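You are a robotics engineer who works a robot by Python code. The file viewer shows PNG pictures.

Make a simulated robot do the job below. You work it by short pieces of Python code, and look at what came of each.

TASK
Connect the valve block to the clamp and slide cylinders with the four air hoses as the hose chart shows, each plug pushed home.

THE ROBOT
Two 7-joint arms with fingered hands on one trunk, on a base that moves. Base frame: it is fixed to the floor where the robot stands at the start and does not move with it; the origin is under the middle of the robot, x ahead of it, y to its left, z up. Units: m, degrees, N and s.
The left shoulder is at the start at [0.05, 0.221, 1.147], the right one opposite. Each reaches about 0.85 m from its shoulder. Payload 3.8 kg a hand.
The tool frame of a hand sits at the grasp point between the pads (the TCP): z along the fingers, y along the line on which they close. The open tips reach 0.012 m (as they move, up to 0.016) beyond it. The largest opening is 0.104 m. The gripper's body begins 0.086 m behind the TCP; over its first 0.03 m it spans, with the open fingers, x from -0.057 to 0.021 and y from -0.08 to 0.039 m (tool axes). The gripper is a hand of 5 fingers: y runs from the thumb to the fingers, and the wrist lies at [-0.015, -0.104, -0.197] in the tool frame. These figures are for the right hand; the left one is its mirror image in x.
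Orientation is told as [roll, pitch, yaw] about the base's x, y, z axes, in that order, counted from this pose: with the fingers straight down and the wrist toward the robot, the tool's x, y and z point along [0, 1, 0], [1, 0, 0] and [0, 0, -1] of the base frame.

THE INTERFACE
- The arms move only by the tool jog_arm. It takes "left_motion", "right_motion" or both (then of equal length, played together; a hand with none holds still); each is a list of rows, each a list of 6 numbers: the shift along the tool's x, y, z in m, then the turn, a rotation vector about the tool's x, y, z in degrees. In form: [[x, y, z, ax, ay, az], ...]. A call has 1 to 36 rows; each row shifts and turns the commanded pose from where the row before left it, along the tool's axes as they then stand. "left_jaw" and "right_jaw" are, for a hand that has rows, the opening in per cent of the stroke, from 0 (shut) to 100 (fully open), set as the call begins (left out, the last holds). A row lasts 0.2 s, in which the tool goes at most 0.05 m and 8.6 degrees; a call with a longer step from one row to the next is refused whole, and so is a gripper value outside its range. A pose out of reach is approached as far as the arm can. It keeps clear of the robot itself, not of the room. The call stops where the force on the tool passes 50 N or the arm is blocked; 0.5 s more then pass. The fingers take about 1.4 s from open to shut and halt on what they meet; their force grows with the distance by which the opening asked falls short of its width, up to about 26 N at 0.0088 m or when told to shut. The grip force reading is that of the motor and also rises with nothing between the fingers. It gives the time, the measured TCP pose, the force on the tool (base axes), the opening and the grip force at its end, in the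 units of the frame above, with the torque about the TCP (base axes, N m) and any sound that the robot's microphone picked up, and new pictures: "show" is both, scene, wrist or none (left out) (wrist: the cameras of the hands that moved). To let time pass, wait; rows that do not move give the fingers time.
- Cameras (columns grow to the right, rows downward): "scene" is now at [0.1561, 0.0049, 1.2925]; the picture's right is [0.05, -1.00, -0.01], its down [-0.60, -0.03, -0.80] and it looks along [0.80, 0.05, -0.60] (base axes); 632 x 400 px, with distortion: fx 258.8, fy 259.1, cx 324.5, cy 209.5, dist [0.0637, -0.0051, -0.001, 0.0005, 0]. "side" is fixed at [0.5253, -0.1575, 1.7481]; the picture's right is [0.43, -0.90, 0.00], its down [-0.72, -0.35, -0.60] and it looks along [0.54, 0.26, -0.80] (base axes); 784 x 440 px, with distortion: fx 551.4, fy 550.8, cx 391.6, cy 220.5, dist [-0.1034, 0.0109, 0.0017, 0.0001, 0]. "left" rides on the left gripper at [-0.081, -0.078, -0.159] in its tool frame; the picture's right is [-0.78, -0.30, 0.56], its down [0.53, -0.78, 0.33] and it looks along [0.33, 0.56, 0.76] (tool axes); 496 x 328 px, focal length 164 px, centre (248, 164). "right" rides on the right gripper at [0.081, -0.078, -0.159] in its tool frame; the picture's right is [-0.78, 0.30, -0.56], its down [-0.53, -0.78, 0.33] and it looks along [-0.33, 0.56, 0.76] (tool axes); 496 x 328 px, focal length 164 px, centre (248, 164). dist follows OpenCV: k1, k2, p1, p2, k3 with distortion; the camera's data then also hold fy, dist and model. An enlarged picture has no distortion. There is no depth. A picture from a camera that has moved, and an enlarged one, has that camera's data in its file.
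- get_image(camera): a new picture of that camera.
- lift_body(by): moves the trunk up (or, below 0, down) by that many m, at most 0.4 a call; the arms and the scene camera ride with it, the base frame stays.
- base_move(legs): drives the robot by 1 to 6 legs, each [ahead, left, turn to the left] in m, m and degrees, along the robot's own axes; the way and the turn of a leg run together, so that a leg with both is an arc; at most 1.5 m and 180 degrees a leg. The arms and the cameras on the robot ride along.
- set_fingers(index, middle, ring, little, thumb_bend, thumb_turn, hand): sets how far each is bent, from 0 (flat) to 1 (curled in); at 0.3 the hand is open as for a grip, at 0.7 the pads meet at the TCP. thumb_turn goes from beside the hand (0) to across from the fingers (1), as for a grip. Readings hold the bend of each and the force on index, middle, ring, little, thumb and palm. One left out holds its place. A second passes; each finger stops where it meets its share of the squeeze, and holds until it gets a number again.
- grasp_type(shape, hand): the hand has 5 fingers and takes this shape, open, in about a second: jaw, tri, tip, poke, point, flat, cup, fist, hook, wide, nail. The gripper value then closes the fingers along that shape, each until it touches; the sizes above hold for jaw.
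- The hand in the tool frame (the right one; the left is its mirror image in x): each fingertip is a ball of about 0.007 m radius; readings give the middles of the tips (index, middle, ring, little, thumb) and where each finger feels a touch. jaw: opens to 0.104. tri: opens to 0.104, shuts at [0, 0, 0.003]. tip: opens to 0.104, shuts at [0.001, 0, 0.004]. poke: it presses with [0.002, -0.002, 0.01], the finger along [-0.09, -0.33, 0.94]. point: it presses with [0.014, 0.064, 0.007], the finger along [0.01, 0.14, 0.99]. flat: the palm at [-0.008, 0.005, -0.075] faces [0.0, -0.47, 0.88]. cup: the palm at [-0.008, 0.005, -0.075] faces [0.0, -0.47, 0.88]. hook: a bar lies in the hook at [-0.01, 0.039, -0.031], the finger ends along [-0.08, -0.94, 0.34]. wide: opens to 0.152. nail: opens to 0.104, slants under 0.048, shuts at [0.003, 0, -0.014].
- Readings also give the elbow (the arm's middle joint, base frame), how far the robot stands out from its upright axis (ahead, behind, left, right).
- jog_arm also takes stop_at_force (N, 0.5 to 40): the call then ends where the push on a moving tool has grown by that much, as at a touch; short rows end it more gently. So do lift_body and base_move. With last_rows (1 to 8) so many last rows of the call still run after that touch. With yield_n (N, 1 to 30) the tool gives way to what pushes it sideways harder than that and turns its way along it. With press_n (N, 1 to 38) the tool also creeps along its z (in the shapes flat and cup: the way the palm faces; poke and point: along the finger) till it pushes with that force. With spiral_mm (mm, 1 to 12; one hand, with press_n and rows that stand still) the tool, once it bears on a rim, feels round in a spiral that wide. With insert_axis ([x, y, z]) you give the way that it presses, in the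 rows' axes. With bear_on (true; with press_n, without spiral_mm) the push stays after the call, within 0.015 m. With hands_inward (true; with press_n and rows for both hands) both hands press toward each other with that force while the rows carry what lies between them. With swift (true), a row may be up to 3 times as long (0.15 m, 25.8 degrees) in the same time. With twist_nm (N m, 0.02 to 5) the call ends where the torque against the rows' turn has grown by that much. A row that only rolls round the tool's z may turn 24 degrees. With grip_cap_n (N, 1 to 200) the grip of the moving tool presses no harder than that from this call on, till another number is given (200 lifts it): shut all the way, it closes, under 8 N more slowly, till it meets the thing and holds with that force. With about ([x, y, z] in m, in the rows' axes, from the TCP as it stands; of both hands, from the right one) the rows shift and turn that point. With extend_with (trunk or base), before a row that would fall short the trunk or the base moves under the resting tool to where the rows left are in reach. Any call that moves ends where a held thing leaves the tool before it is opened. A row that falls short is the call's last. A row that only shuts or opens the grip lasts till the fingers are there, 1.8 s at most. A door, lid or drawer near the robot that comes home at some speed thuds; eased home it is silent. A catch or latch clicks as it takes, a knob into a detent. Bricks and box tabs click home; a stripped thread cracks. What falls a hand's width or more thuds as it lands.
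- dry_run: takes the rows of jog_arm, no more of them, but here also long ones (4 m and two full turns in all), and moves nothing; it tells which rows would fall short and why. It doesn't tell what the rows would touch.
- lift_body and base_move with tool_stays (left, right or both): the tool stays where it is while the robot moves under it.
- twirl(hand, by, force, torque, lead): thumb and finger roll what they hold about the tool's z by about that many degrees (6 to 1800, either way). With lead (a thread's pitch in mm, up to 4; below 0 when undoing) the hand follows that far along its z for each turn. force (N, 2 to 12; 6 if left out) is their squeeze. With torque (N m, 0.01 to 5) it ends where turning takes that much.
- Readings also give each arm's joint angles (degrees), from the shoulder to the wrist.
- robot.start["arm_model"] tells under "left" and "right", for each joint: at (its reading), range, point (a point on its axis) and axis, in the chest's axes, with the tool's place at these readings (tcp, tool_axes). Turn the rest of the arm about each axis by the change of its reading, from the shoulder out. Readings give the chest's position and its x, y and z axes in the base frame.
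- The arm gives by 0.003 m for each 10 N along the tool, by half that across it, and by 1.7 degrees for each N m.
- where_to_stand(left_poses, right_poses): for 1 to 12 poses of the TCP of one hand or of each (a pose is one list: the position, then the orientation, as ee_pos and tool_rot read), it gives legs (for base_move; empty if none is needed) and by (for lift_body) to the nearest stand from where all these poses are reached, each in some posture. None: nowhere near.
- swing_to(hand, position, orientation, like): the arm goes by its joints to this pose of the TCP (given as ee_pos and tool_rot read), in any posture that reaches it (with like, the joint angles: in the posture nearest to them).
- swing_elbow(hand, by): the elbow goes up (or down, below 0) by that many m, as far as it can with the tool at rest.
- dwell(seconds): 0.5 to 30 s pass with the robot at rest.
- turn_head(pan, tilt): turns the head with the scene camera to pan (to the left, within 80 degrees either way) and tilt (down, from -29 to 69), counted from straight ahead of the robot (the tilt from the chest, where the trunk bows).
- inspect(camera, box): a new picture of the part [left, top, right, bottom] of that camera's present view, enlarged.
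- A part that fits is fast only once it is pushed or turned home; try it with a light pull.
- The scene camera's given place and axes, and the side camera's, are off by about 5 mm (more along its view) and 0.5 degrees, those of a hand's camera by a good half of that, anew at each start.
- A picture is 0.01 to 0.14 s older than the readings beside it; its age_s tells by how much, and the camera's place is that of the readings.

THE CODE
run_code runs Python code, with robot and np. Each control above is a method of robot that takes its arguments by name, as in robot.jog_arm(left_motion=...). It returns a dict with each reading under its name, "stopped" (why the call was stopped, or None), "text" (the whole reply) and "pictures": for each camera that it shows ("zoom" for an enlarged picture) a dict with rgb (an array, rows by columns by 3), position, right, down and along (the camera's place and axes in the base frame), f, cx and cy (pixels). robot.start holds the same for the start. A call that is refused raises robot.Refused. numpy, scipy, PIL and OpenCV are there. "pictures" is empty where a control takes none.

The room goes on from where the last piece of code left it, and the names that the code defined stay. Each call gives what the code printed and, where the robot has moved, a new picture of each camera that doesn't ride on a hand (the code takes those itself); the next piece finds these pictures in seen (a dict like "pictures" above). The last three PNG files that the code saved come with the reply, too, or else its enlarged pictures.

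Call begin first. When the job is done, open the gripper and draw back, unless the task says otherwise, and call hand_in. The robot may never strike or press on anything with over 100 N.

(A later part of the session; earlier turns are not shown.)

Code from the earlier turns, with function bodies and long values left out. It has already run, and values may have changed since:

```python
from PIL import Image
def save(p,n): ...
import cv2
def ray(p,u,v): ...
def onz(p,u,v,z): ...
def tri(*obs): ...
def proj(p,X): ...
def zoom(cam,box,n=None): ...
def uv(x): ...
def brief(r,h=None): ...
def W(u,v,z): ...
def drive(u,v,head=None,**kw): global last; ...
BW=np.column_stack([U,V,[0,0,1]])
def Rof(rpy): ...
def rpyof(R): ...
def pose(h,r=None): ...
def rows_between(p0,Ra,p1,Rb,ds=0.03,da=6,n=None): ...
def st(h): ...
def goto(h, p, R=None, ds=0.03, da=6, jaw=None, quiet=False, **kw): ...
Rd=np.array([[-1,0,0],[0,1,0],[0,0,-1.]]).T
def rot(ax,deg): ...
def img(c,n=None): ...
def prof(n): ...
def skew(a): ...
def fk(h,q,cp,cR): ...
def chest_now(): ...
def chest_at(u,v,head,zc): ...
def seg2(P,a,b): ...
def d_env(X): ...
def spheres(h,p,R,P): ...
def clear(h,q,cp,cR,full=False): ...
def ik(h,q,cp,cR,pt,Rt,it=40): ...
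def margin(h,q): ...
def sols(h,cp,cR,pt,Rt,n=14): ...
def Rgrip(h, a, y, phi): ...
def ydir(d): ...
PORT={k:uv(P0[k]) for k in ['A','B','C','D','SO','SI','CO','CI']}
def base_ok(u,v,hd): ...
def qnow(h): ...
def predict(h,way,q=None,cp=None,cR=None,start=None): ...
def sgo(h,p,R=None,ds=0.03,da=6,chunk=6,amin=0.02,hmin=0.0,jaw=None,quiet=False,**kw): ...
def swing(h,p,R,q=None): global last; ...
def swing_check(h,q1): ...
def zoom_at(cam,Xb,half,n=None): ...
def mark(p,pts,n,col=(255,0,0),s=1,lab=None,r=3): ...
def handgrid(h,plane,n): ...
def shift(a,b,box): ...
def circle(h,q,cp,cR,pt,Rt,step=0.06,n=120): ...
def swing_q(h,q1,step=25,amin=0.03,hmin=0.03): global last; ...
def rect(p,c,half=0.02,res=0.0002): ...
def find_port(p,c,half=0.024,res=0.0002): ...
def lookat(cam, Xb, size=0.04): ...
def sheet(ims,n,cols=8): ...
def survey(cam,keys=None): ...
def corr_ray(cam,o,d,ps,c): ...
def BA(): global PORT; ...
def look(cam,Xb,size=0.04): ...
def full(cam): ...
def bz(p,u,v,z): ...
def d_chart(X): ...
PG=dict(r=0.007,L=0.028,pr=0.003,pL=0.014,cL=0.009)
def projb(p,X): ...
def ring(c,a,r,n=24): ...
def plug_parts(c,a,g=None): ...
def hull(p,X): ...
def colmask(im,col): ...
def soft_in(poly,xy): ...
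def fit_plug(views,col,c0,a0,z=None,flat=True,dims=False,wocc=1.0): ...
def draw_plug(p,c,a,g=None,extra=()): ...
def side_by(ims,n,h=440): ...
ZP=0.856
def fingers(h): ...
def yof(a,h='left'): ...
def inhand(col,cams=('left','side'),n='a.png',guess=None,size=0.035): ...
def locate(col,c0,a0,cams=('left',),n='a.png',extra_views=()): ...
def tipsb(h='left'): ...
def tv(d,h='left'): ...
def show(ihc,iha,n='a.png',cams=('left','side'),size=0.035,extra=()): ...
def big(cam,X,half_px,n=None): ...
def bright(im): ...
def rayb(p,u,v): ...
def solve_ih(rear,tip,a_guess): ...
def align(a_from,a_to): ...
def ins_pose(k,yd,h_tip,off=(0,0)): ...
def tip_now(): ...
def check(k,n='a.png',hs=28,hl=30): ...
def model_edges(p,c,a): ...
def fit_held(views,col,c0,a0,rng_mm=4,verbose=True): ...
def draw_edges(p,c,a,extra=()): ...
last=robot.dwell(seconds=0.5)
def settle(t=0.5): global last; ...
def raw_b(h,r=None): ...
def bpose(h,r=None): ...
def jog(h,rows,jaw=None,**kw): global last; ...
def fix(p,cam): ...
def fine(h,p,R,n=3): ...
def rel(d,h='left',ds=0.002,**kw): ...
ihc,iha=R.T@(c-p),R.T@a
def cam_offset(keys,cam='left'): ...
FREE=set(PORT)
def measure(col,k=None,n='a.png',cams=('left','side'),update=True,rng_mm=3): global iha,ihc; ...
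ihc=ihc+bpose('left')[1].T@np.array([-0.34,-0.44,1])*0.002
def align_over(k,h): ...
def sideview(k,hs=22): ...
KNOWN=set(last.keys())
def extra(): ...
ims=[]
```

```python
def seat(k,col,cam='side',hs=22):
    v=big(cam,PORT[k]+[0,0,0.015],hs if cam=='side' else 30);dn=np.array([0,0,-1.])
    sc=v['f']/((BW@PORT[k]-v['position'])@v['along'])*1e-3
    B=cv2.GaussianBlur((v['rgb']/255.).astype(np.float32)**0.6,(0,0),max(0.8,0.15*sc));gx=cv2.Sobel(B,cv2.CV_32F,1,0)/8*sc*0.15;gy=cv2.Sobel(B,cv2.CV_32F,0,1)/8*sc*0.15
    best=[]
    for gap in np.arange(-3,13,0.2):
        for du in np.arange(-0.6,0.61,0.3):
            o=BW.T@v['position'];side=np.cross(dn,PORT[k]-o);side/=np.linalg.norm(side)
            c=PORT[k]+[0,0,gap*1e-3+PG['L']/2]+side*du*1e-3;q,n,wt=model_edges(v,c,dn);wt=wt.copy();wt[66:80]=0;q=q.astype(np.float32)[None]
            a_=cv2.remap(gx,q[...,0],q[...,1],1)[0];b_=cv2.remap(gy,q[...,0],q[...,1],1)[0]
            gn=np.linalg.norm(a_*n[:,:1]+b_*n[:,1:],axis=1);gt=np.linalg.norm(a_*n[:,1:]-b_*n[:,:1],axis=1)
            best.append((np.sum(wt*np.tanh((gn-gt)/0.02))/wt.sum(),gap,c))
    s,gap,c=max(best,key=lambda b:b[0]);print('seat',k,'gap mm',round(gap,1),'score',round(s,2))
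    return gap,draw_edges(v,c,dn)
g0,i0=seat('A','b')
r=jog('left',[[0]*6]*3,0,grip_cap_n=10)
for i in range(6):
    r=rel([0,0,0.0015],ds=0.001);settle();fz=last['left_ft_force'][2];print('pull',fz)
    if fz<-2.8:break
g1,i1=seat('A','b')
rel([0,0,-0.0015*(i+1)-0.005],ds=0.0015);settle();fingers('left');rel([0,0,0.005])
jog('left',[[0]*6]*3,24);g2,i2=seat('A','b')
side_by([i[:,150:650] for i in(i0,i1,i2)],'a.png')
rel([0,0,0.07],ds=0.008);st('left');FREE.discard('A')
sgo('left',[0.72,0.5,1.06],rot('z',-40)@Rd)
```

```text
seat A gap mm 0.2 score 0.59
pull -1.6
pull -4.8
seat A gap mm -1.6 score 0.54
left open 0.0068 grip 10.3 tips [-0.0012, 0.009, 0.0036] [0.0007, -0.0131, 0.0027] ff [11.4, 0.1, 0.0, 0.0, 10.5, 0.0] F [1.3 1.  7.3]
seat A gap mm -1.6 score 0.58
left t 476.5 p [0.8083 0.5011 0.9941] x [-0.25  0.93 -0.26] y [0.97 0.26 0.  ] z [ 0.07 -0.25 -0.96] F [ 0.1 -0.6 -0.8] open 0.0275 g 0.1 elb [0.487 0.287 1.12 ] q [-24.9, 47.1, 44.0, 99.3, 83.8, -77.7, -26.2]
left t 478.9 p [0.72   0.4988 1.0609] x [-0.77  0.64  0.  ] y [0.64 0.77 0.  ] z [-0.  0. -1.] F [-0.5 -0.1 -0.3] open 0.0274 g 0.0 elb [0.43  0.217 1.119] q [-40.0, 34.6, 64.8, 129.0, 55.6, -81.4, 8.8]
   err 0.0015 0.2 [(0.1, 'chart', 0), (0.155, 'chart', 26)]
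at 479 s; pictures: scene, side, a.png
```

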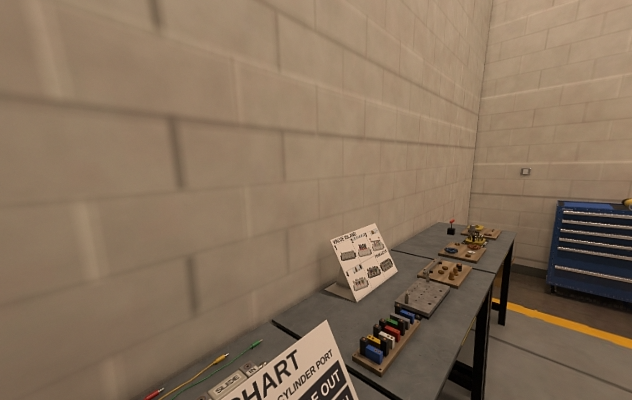

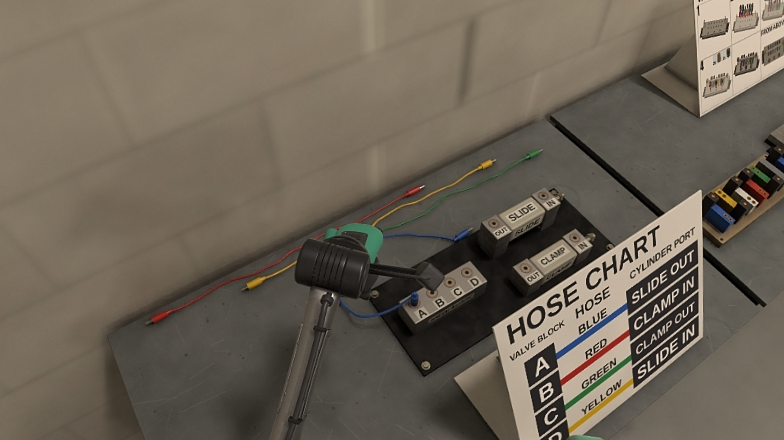

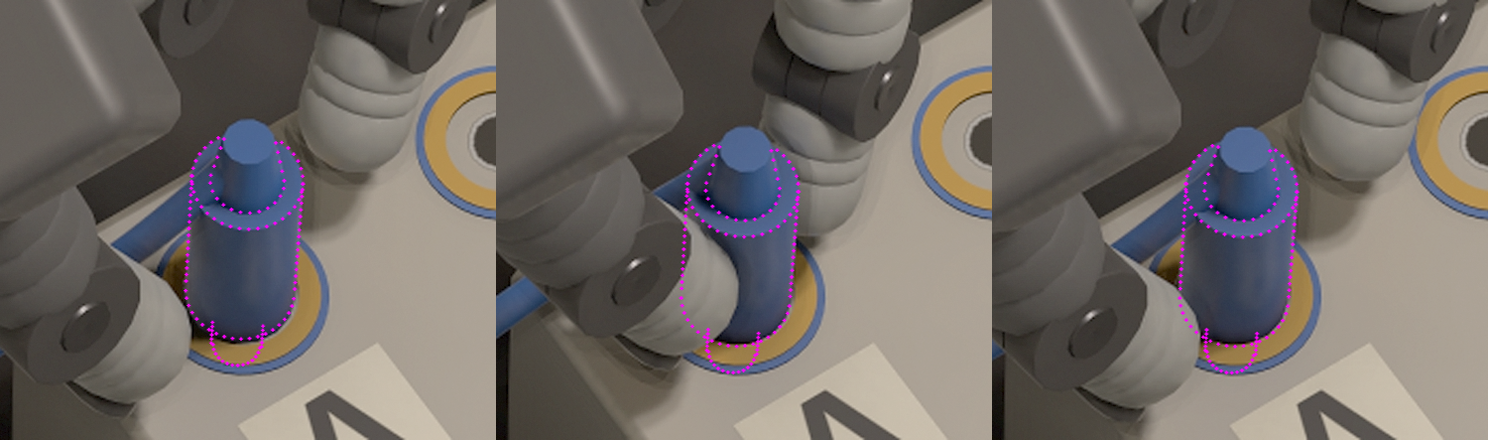

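```python
last=robot.grasp_type(shape='poke',hand='left');fingers('left');print(last['left_fingertips'])
Rk=rot('z',-60)@Rd
top=PORT['A']+[0,0,-0.001+PG['L']+0.0096]
ft=np.array(last['left_fingertips'][0])
pk=top+[0,0,0.0075]-Rk@ft
sgo('left',pk+[0,0,0.03],Rk,ds=0.015);fine('left',pk+[0,0,0.006],Rk)
g0,i0=seat('A','b')
vL=big('left',top,30);side_by([i0,draw_edges(vL,PORT['A']+[0,0,0.012],np.array([0,0,-1.]),[top,tipsb()[0]])],'a.png');print(tipsb()[0]-top)
```

```text
left open 0.0 grip 0.1 tips [-0.0019, 0.0053, 0.0044] [-0.011, 0.0015, -0.0389] ff [0.0, 0.0, 0.0, 0.0, 0.0, 0.0] F [ 0.4 -1.2  0.1]
[[-0.0019, 0.0053, 0.0044], [0.0094, -0.0029, -0.0435], [0.0245, -0.0074, -0.052], [0.039, -0.0088, -0.0544], [-0.011, 0.0015, -0.0389]]
left t 485.3 p [0.8025 0.4994 0.9815] x [-0.5   0.86  0.01] y [ 0.86  0.5  -0.  ] z [-0.01  0.   -1.  ] F [-0.9  0.1 -0.3] open 0.0 g 0.0 elb [0.456 0.255 1.116] q [-34.4, 41.9, 44.4, 116.9, 57.9, -67.1, -5.1]
   err 0.0006 0.4 [(0.025, 'chart', 0), (0.108, 'chart', 26)]
seat A gap mm -1.6 score 0.51
[-0.0048 -0.0026  0.0149]
at 488 s; pictures: scene, side, a.png
```

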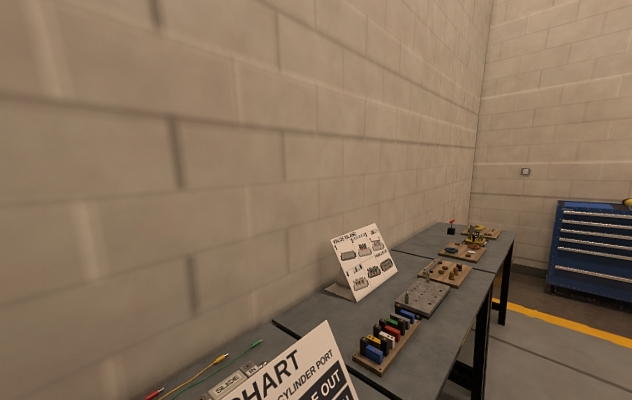

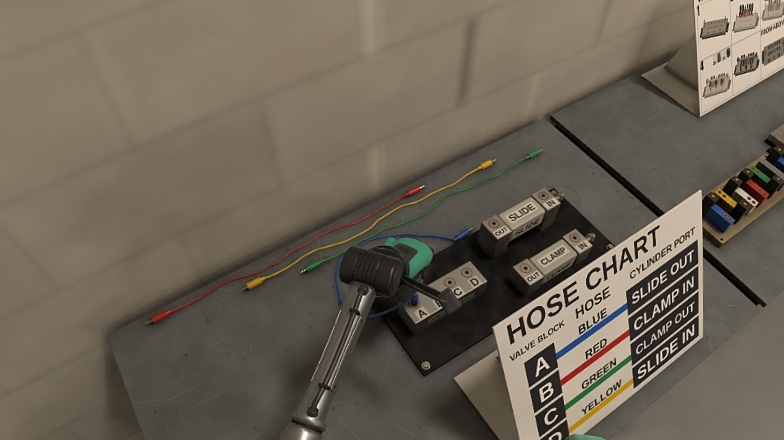

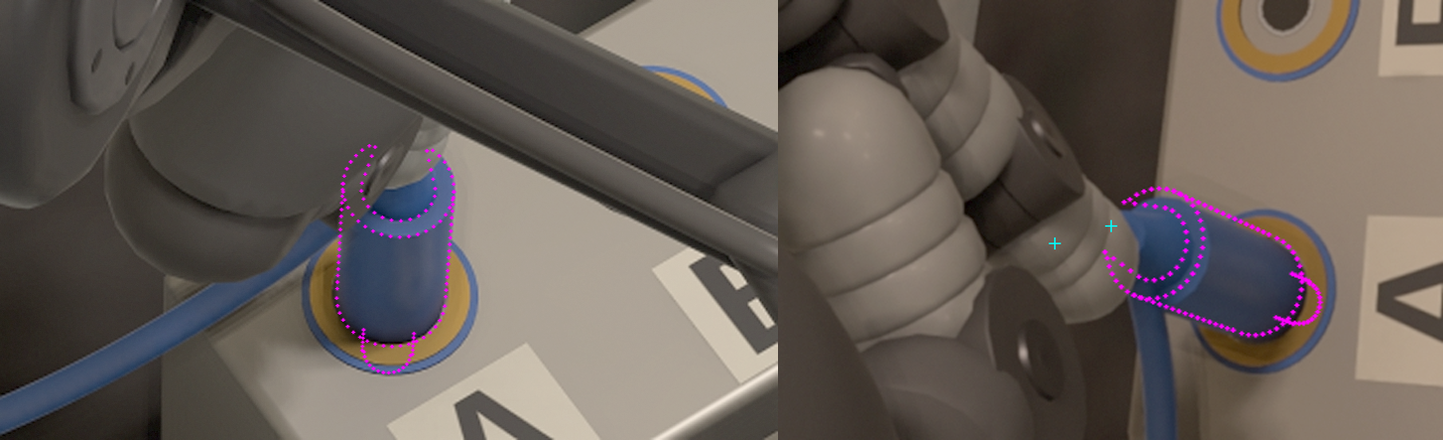

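```python
settle();print(last['left_fingertips'][0]);d=top+[0,0,0.0135]-tipsb()[0];print(d);rel(d)
rel([0,0,-0.012],ds=0.001,stop_at_force=3);fingers('left');print(tipsb()[0]-top)
r=jog('left',[[0]*6]*14,press_n=18,insert_axis=tv([0,0,-1]));extra();fingers('left');print(tipsb()[0]-top)
g1,i1=seat('A','b')
rel([0,0,0.04],ds=0.005);g2,i2=seat('A','b')
side_by([i[:,150:650] for i in(i1,i2)],'a.png')
```

```text
[-0.0015, -0.0002, 0.0026]
[ 0.0048  0.0026 -0.0014]
STOPPED: stopped in row 9 (left hand): the force on the tool changed by as much as was asked; the commanded pose now li
left open 0.0 grip 0.0 tips [-0.0021, 0.001, 0.0024] [-0.0065, -0.0036, -0.0406] ff [0.4, 0.1, 0.1, 0.0, 0.0, 0.1] F [-0.2 -0.6  0.8]
[0.0019 0.0009 0.0078]
left open 0.0 grip 0.1 tips [-0.003, -0.0018, 0.0021] [-0.0065, -0.0036, -0.0406] ff [19.5, 0.0, 0.0, 0.1, 0.1, 0.1] F [ 1.4  1.  19.2]
[ 0.0005 -0.0022  0.0053]
seat A gap mm -1.8 score 0.41
seat A gap mm -1.4 score 0.61
at 499 s; pictures: scene, side, a.png
```

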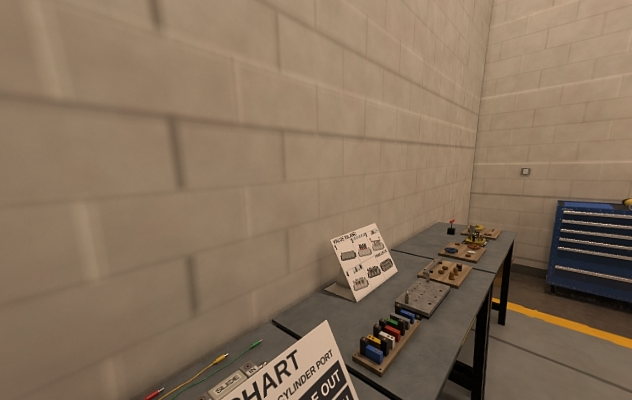

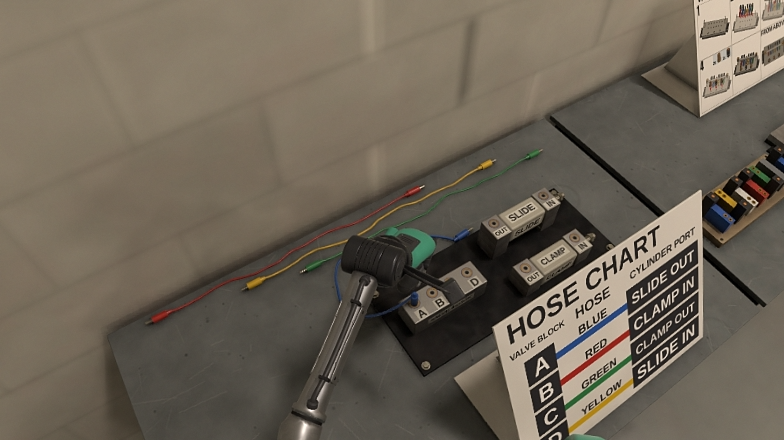

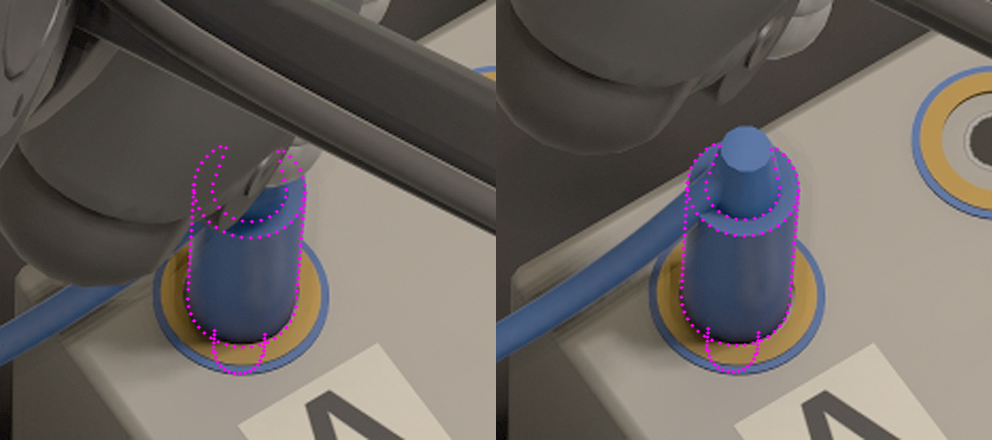

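```python
sgo('left',[0.70,0.52,1.04],rot('z',-40)@Rd)
last=robot.grasp_type(shape='tip',hand='left');jog('left',[[0]*6]*3,27)
sgo('left',[0.45,0.5,1.04],rot('z',-10)@Rd)
def topmap(n='a.png',z=0.853,u0=0.3,u1=1.42,v0=0.3,v1=0.8,res=0.0008):
    p=fix(zoom('side',[95,80,665,400]),'side');p2=fix(zoom('side',[290,130,630,370]),'side')
    gu,gv=np.meshgrid(np.arange(u0,u1,res),np.arange(v1,v0,-res));out=None
    for pp in(p,p2):
        q=projb(pp,np.stack([gu.ravel(),gv.ravel(),np.full(gu.size,z)],1)).reshape(*gu.shape,2).astype(np.float32)-0.5
        im=cv2.remap(pp['rgb'],q[...,0],q[...,1],cv2.INTER_CUBIC);ok=(q[...,0]>2)&(q[...,1]>2)&(q[...,0]<781)&(q[...,1]<440)
        out=im if out is None else np.where(ok[...,None],im,out)
    out=bright(out).copy()
    for u in np.arange(np.ceil(u0*10)/10,u1,0.1):
        for v in np.arange(np.ceil(v0*10)/10,v1+1e-6,0.1):
            x,y=int((u-u0)/res),int((v1-v)/res);cv2.drawMarker(out,(x,y),(255,255,255),0,6,1);cv2.putText(out,'%.1f,%.1f'%(u,v),(x+3,y+12),0,0.33,(255,255,255),1)
    Image.fromarray(out).save(n)
topmap()
```

```text
left t 502.8 p [0.7    0.5213 1.0407] x [-0.77  0.64 -0.01] y [ 0.64  0.77 -0.  ] z [ 0.   -0.01 -1.  ] F [ 1.  -0.1 -0.3] open 0.0 g 0.1 elb [0.43  0.211 1.112] q [-39.6, 33.3, 64.8, 123.0, 56.8, -78.4, 2.8]
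   err 0.0014 0.4 [(0.106, 'chart', 0), (0.176, 'chart', 26)]
left t 508.7 p [0.4507 0.4997 1.0389] x [-0.98  0.18 -0.  ] y [0.18 0.98 0.  ] z [ 0.  0. -1.] F [ 0.2 -0.9 -0.3] open 0.0297 g 0.1 elb [0.411 0.091 1.109] q [-47.6, 11.4, 91.1, 118.1, 59.2, -78.3, -4.0]
   err 0.0014 0.4 [(0.216, 'table', 10), (0.194, 'table', 17)]
at 509 s; pictures: scene, side, a.png
```

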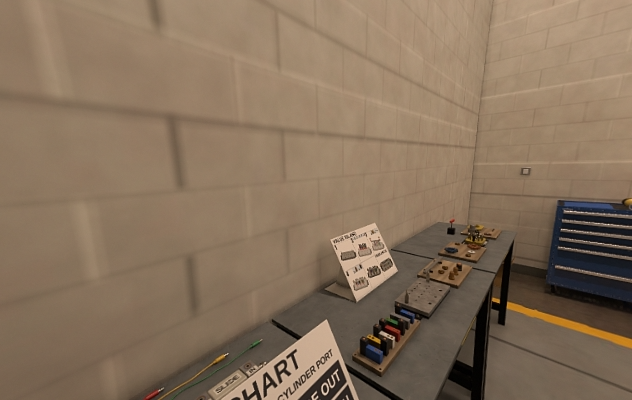

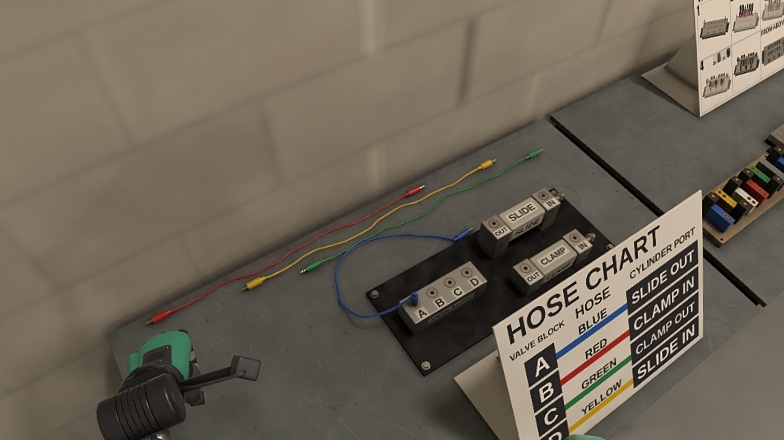

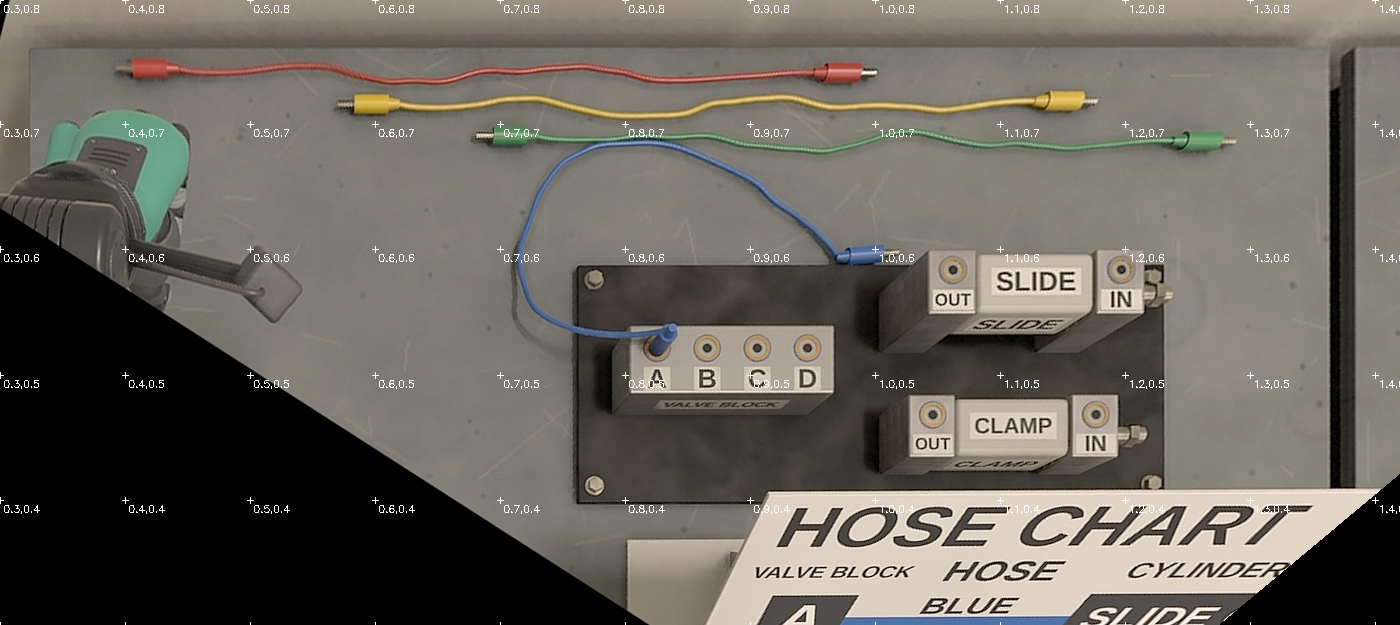

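```python
last=robot.grasp_type(shape='poke',hand='left');settle(1.5);ft=np.array(last['left_fingertips'][0]);print(ft)
Rk=rot('z',-20)@Rd
def tipgo(x,R,**kw): return sgo('left',np.array(x)-R@np.array(last['left_fingertips'][0]),R,**kw)
tipgo([0.775,0.635,0.95],Rk)
tipgo([0.775,0.635,0.87],Rk,ds=0.015)
rel([0,0,-0.016],ds=0.002,stop_at_force=2.5);print(tipsb()[0]);zt_=tipsb()[0][2]
for x in([0.68,0.60],[0.58,0.55]):
    tipgo(x+[0.8583],Rk,ds=0.012,chunk=12);fingers('left')
zoom('side',[120,200,500,420],'a.png');
```

```text
[-0.0026  0.0016  0.0037]
left t 517.6 p [0.7692 0.6372 0.9529] x [-0.94  0.34  0.  ] y [ 0.34  0.94 -0.01] z [-0.01 -0.01 -1.  ] F [-0.8 -0.2  1.2] open 0.0 g 0.0 elb [0.515 0.297 1.103] q [-15.6, 45.7, 35.3, 94.2, 32.8, -68.6, 25.2]
   err 0.0041 0.5 [(0.093, 'wall', 2), (0.149, 'chart', 21)]
left t 519.4 p [0.7732 0.6336 0.8747] x [-0.94  0.34 -0.  ] y [0.34 0.94 0.  ] z [ 0.  0. -1.] F [-0.3  0.4  0.6] open 0.0 g 0.0 elb [0.525 0.277 1.082] q [-13.5, 40.8, 28.9, 86.2, 28.0, -57.4, 25.0]
   err 0.0017 0.5 [(0.042, 'plate', 11), (0.099, 'valve', 26)]
STOPPED: stopped in row 8 (left hand): the force on the tool changed by as much as was asked; the commanded pose now li
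[0.7774 0.6341 0.8577]
left t 524.1 p [0.676  0.5998 0.8618] x [-0.94  0.35 -0.  ] y [0.35 0.94 0.  ] z [ 0.  0. -1.] F [-0.9 -0.3  0.7] open 0.0 g 0.1 elb [0.46  0.224 1.086] q [-32.0, 33.6, 43.1, 95.0, 35.7, -52.5, 16.7]
   err 0.0011 0.3 [(0.038, 'table', 10), (0.122, 'table', 26)]
left open 0.0 grip 0.1 tips [-0.0026, 0.0016, 0.0037] [-0.0057, -0.0028, -0.0409] ff [0.0, 0.0, 0.0, 0.0, 0.0, 0.0] F [-0.9 -0.3  0.7]
left t 526.6 p [0.5767 0.5508 0.8621] x [-0.94  0.35  0.01] y [0.35 0.94 0.  ] z [-0.01  0.   -1.  ] F [-0.3  1.   0. ] open 0.0 g 0.0 elb [0.412 0.153 1.115] q [-48.3, 23.8, 53.8, 102.5, 46.2, -47.1, 6.6]
   err 0.0015 0.5 [(0.039, 'table', 10), (0.123, 'table', 26)]
left open 0.0 grip 0.0 tips [-0.0026, 0.0016, 0.0037] [-0.0057, -0.0028, -0.0409] ff [0.1, 0.0, 0.0, 0.0, 0.0, 0.0] F [-0.3  1.   0. ]
at 527 s; pictures: scene, side, a.png
```

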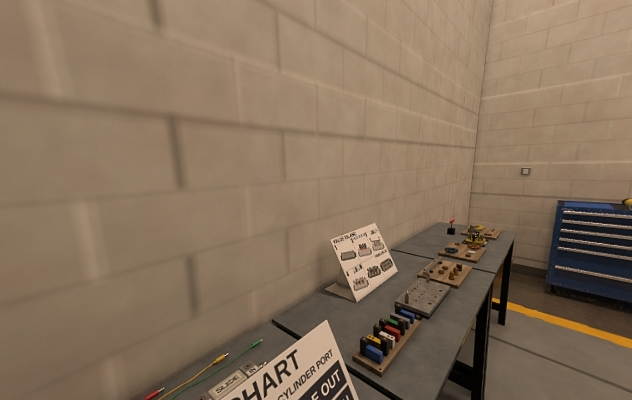

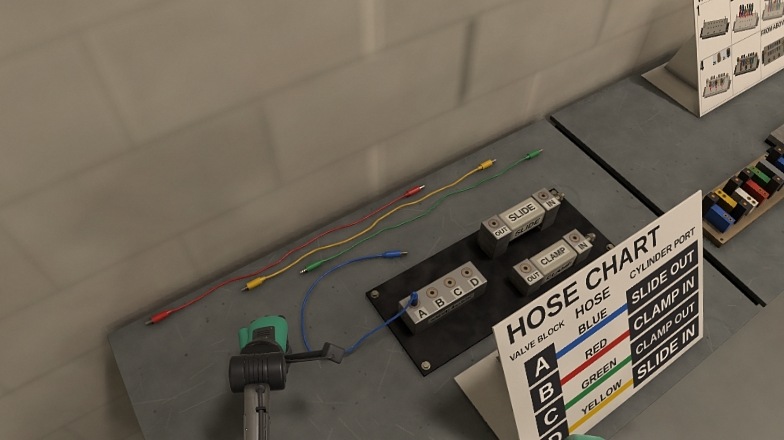

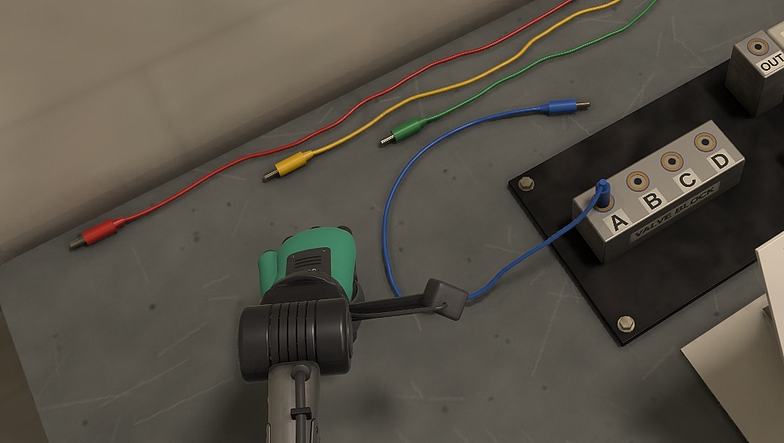

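```python
rel([0,0,0.09],ds=0.02)
last=robot.grasp_type(shape='tip',hand='left');jog('left',[[0]*6]*3,27)
Sf=full('side');c0=bz(Sf,394,254,ZP);print(c0)
def locate(col,c0,a0,cams=('side',),n='a.png'):
    c0=np.r_[c0[:2],ZP]
    vs=[v for v in(look(cm,c0,0.035) for cm in cams) if v is not None]
    c,a,g=fit_plug(vs,col,c0,a0,z=ZP)
    side_by([draw_plug(v,c,a) for v in vs],n,330);print('plug',c,a)
    return c,a
c,a=locate('b',c0,[0.9,-0.4,0])
Rg=Rgrip('left',-a,yof(-a),0)
a2=ydir(-25);Rg2=Rgrip('left',-a2,yof(-a2),0);Rp=Rgrip('left',a2,yof(a2),50)
print(predict('left',[(c+[0,0,0.06],Rg),(c,Rg),(c+[0,0,0.02],Rg),([0.62,0.60,0.87],Rg2)]))
print(predict('left',[([0.62,0.6,0.92],Rp),([0.62,0.6,0.86],Rp)]))
```

```text
[0.8513 0.6296 0.856 ]
plug [0.8502 0.6303 0.856 ] [ 0.8979 -0.4402  0.    ]
{'ok': True, 'hand': (0.025, 'plate', 11), 'arm': (0.073, 'valve', 26), 'margin': 15.9, 'q': array([ -9.,  32.,  36.,  86.,  -5., -99.,  91.])}
{'ok': True, 'hand': (0.02, 'table', 0), 'arm': (0.075, 'table', 26), 'margin': 10.6, 'q': array([ -35.,   29.,   56.,   73.,  108.,  -61., -150.])}
at 534 s; pictures: scene, side, a.png
```

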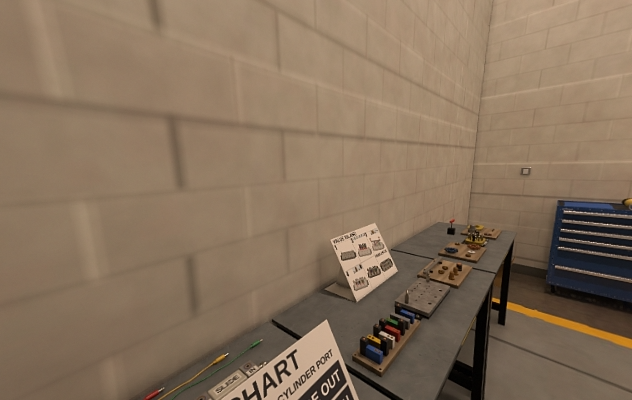

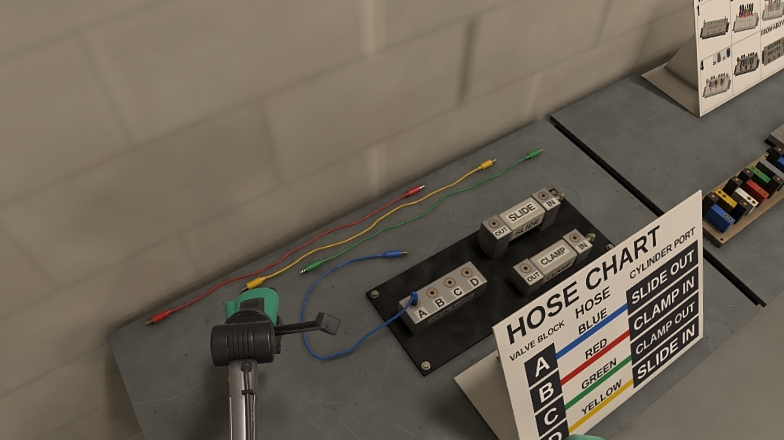

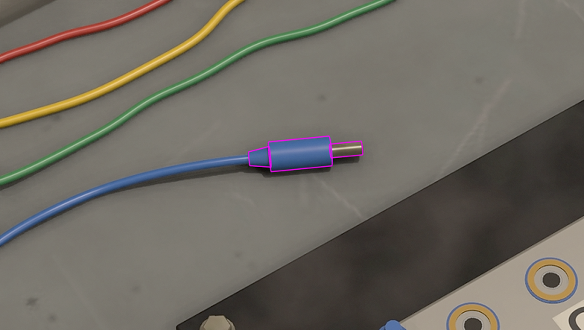

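```python
TIP=np.array([-0.0003,-0.001,0.0036])
def pick(c,a,Rg,back=0.002,cap=7,press=4,n='b.png',opening=27):
    global ihc,iha
    pt=np.r_[(c-back*a)[:2],0.8575]-Rg@TIP
    sgo('left',pt+[0,0,0.045],Rg,jaw=opening,quiet=True)
    goto('left',pt+[0,0,0.02],Rg,ds=0.01,quiet=True);goto('left',pt+[0,0,0.008],Rg,ds=0.005,quiet=True);goto('left',pt+[0,0,0.003],Rg,ds=0.003,quiet=True)
    jog('left',[[0]*6]*7,press_n=press,insert_axis=tv([0,0,-1]));fingers('left');print(tipsb())
    v1=look('left',c,0.03);i1=draw_plug(v1,c,a,extra=tipsb())
    jog('left',[[0]*6]*4,0,grip_cap_n=cap,press_n=press,insert_axis=tv([0,0,-1]));fingers('left')
    p,R=bpose('left');ihc,iha=R.T@(c-p),R.T@a
    rel([0,0,0.012],ds=0.003);jog('left',[[0]*6]*3,0);fingers('left')
    p,R=bpose('left');c1,a1=p+R@ihc,R@iha
    side_by([i1]+[draw_plug(look(cm,c1,0.03),c1,a1,extra=tipsb()) for cm in('left','side')],n,330);print('in hand',ihc,iha)
a2=ydir(-8);Rg2=Rgrip('left',-a2,yof(-a2),0)
print(predict('left',[(c+[0,0,0.06],Rg),(c,Rg),(c+[0,0,0.02],Rg),([0.62,0.60,0.87],Rg2)]))
sgo('left',c+[0,0,0.12],Rg)
pick(c,a,Rg,back=0)
```

```text
{'ok': True, 'hand': (0.025, 'plate', 11), 'arm': (0.073, 'valve', 26), 'margin': 8.3, 'q': array([   0.,   33.,   36.,   77.,   -9., -107.,  102.])}
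left t 538.9 p [0.8495 0.6309 0.9776] x [-0.9   0.43 -0.  ] y [0.43 0.9  0.  ] z [ 0.  0. -1.] F [-0.6  0.7  0.4] open 0.0293 g 0.0 elb [0.532 0.339 1.141] q [-7.1, 57.0, 19.5, 91.4, 38.5, -66.4, 31.9]
   err 0.0018 0.5 [(0.096, 'wall', 2), (0.128, 'chart', 21)]
left open 0.0278 grip 0.1 tips [-0.0001, 0.0202, 0.0039] [-0.0001, -0.0219, 0.003] ff [4.7, 0.1, 0.0, 0.1, 0.0, 0.1] F [-0.9 -1.2  5.4]
(array([0.8593, 0.6491, 0.8579]), array([0.8409, 0.6112, 0.8585]))
left open 0.0082 grip 7.5 tips [-0.0004, 0.0091, 0.0039] [0.0001, -0.0141, 0.0033] ff [9.6, 0.1, 0.0, 0.0, 6.1, 0.0] F [0.6 0.1 3.5]
left open 0.0074 grip 6.4 tips [-0.0004, 0.0091, 0.0039] [0.0001, -0.0141, 0.0033] ff [6.0, 0.0, 0.0, 0.1, 5.9, 0.1] F [ 0.4  0.  -0.7]
in hand [-0.0002 -0.0008  0.0058] [-1.     -0.0038  0.0035]
at 549 s; pictures: scene, side, b.png
```

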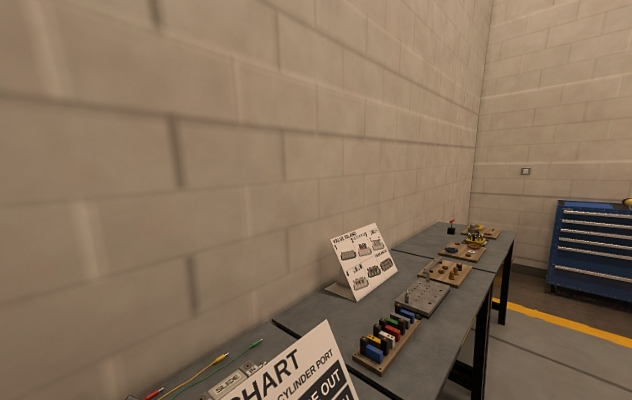

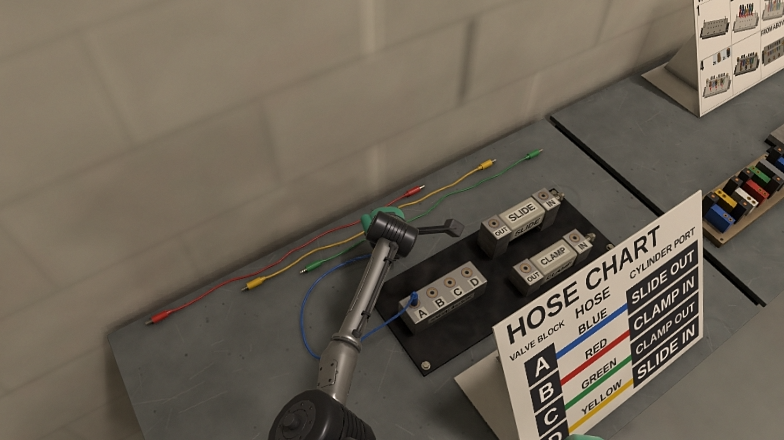

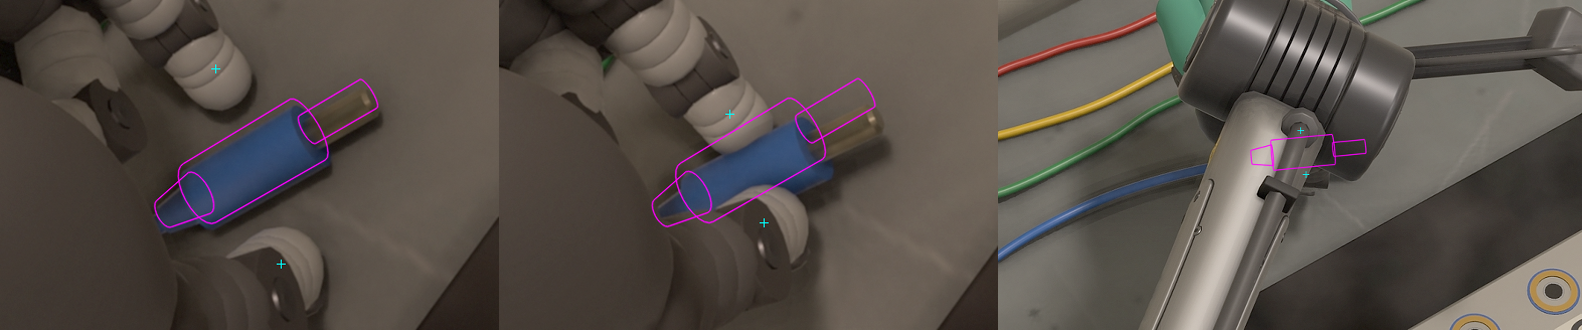

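```python
a2=ydir(-12);Rg2=Rgrip('left',-a2,yof(-a2),0)
sgo('left',[0.73,0.62,0.89],rot('z',25)@Rd,ds=0.012,da=4);fingers('left')
sgo('left',[0.60,0.58,0.885],Rg2,ds=0.012,da=4);fingers('left')
def putdown():
    p,R=bpose('left');goto('left',np.r_[p[:2],0.8645],R,ds=0.004,quiet=True);fingers('left')
    jog('left',[[0]*6]*3,27);rel([0,0,0.05],ds=0.01)
putdown()
sgo('left',[0.52,0.55,0.97],rot('z',-40)@Rd)
c,a=locate('b',[0.60,0.58],a2,('left','side'))
```

```text
left t 555.4 p [0.7294 0.6207 0.8903] x [-0.91 -0.42  0.  ] y [-0.42  0.91  0.  ] z [-0. -0. -1.] F [-0.1  0.   0. ] open 0.0073 g 6.7 elb [0.529 0.284 1.082] q [-12.1, 42.1, 24.6, 91.7, 8.4, -83.5, 73.3]
   err 0.001 0.2 [(0.059, 'plate', 11), (0.104, 'valve', 26)]
left open 0.0073 grip 6.7 tips [-0.0004, 0.0091, 0.0039] [0.0001, -0.0141, 0.0033] ff [6.0, 0.0, 0.0, 0.0, 5.9, 0.0] F [-0.1  0.   0. ]
left t 559.6 p [0.6006 0.5796 0.8852] x [-0.21 -0.98 -0.  ] y [-0.98  0.21 -0.  ] z [ 0.  0. -1.] F [ 0.2 -0.6 -0.4] open 0.0086 g 7.6 elb [0.537 0.256 1.058] q [-10.7, 33.5, 38.2, 88.2, -2.6, -108.4, 101.4]
   err 0.0008 0.1 [(0.06, 'table', 10), (0.136, 'valve', 26)]
left open 0.0086 grip 7.6 tips [-0.001, 0.0087, 0.0039] [-0.0008, -0.0135, 0.0026] ff [6.5, 0.0, 0.0, 0.0, 5.9, 0.0] F [ 0.2 -0.6 -0.4]
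left open 0.0084 grip 6.8 tips [-0.001, 0.0087, 0.0039] [-0.0011, -0.0145, 0.0036] ff [6.0, 0.0, 0.0, 0.0, 5.7, 0.0] F [-0.3 -0.3  0.4]
left t 570.8 p [0.5199 0.5507 0.9707] x [-0.77  0.64  0.  ] y [0.64 0.77 0.  ] z [ 0.  0. -1.] F [-0.7 -0.6 -0.2] open 0.0278 g 0.0 elb [0.407 0.155 1.119] q [-47.8, 23.3, 76.5, 101.7, 72.7, -68.9, -31.2]
   err 0.001 0.2 [(0.145, 'table', 10), (0.2, 'table', 17)]
plug [0.5993 0.5808 0.856 ] [0.2815 0.9596 0.    ]
at 571 s; pictures: scene, side, a.png
```

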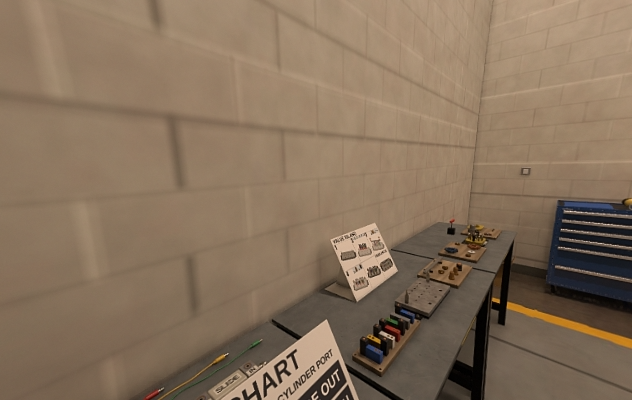

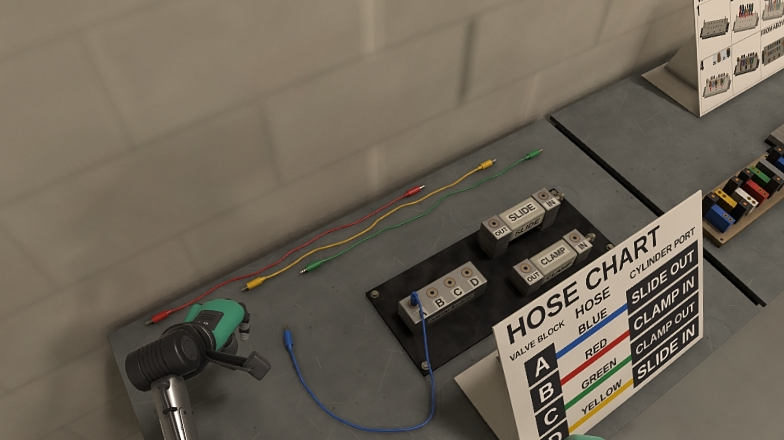

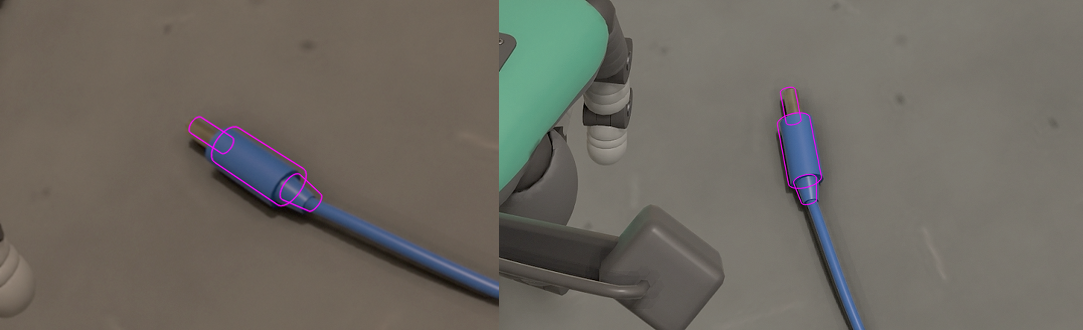

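```python
c,a=locate('b',c,a,('left',))
Rp=Rgrip('left',a,yof(a),52)
print(predict('left',[(c+[0,0,0.08],Rp),(c+[0,0,0.004],Rp)]))
sgo('left',c+[0,0,0.08],Rp,da=5)
c2,a2=locate('b',c,a,('left',),'c.png')
pick(c,a,Rp,back=0.002,cap=7)
```

```text
plug [0.5985 0.5825 0.856 ] [0.2889 0.9573 0.    ]
{'ok': True, 'hand': (0.013, 'table', 0), 'arm': (0.071, 'table', 26), 'margin': 18.6, 'q': array([ -31.,   17.,   64.,   82.,   96.,  -61., -145.])}
left t 579.6 p [0.5986 0.5817 0.9347] x [0.18 0.59 0.79] y [ 0.96 -0.29  0.  ] z [ 0.23  0.75 -0.62] F [ 0.3 -0.4  0.6] open 0.0278 g 0.0 elb [0.448 0.141 1.074] q [-36.1, 17.2, 68.7, 94.6, 95.0, -62.6, -133.0]
   err 0.0015 0.3 [(0.088, 'table', 0), (0.146, 'table', 26)]
plug [0.5995 0.5822 0.856 ] [0.2798 0.96   0.    ]
left open 0.0316 grip 5.5 tips [0.0, 0.0208, 0.0027] [0.0013, -0.0225, 0.0023] ff [2.0, 0.0, 0.0, 0.0, 2.1, 0.0] F [-0.4 -1.4  3.7]
(array([0.6187, 0.5727, 0.8572]), array([0.5774, 0.5857, 0.8584]))
left open 0.0194 grip 7.3 tips [-0.0013, 0.0135, 0.0028] [-0.0007, -0.0114, 0.0006] ff [6.0, 0.0, 0.1, 0.0, 3.7, 0.0] F [ 0.7 -0.8  4.4]
left open 0.0148 grip 2.9 tips [-0.0013, 0.0135, 0.0028] [0.0001, -0.0112, 0.0014] ff [1.6, 0.0, 0.0, 0.1, 1.7, 0.1] F [0.6 0.2 0. ]
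in hand [ 0.0011 -0.002   0.0062] [ 0.6102 -0.0018  0.7923]
at 591 s; pictures: scene, side, a.png, c.png, b.png
```

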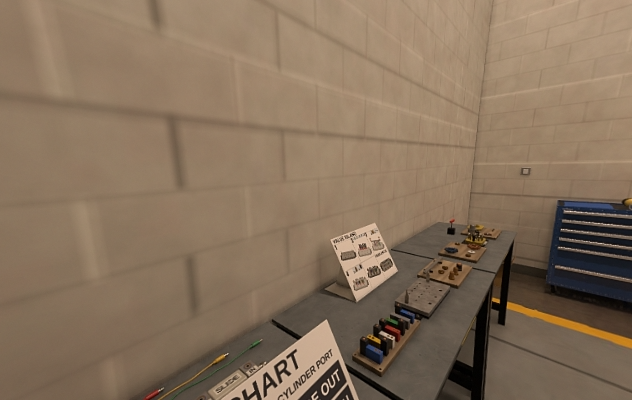

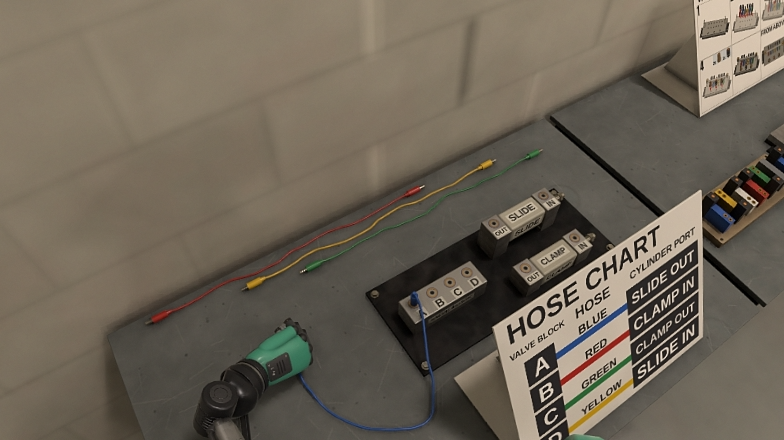

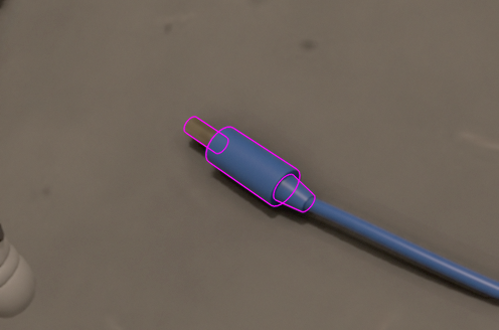

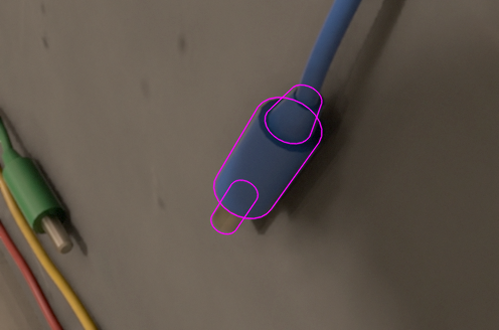

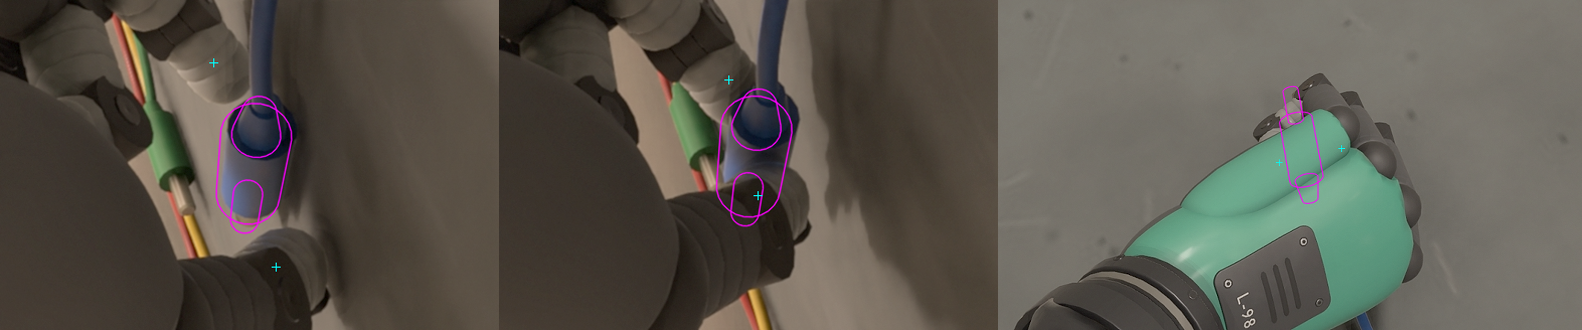

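```python
for cap in(7,10,13):
    jog('left',[[0]*6]*5,0,grip_cap_n=cap);fingers('left')
    if min(last['left_finger forces'][0],last['left_finger forces'][4])>4.5:break
p,R=bpose('left');c1,a1=p+R@ihc,R@iha
side_by([draw_edges(big('left',c1,30),c1,a1,tipsb())],'a.png')
pi_,Ri=ins_pose('SO',-60,0.012)
Rm=Rgrip('left',[0,0,-1],ydir(-60),52)
print(predict('left',[(p+[0,0,0.07],R),([0.66,0.60,0.97],Rm),([0.9,0.62,1.02],Rm),(pi_+[0,0,0.03],Ri),(pi_-[0,0,0.026],Ri)]))
```

```text
left open 0.0148 grip 2.7 tips [-0.0013, 0.0135, 0.0028] [0.0001, -0.0112, 0.0014] ff [1.6, 0.1, 0.1, 0.1, 1.7, 0.0] F [-0.1 -0.4 -0.2]
left open 0.0102 grip 4.4 tips [-0.0005, 0.0125, 0.0044] [0.001, -0.0105, 0.0026] ff [3.2, 0.0, 0.0, 0.0, 3.3, 0.0] F [ 0.6 -0.2 -0.5]
left open 0.0091 grip 5.5 tips [-0.0005, 0.0125, 0.0044] [0.001, -0.0105, 0.0026] ff [4.9, 0.0, 0.1, 0.1, 4.9, 0.0] F [-0.2  0.8  0.6]
{'ok': True, 'hand': (0.035, 'slide', 8), 'arm': (0.046, 'wall', 25), 'margin': 25.3, 'q': array([ 32.,  46.,  -7.,  50.,  90., -64., -20.])}
at 597 s; pictures: scene, side, a.png
```

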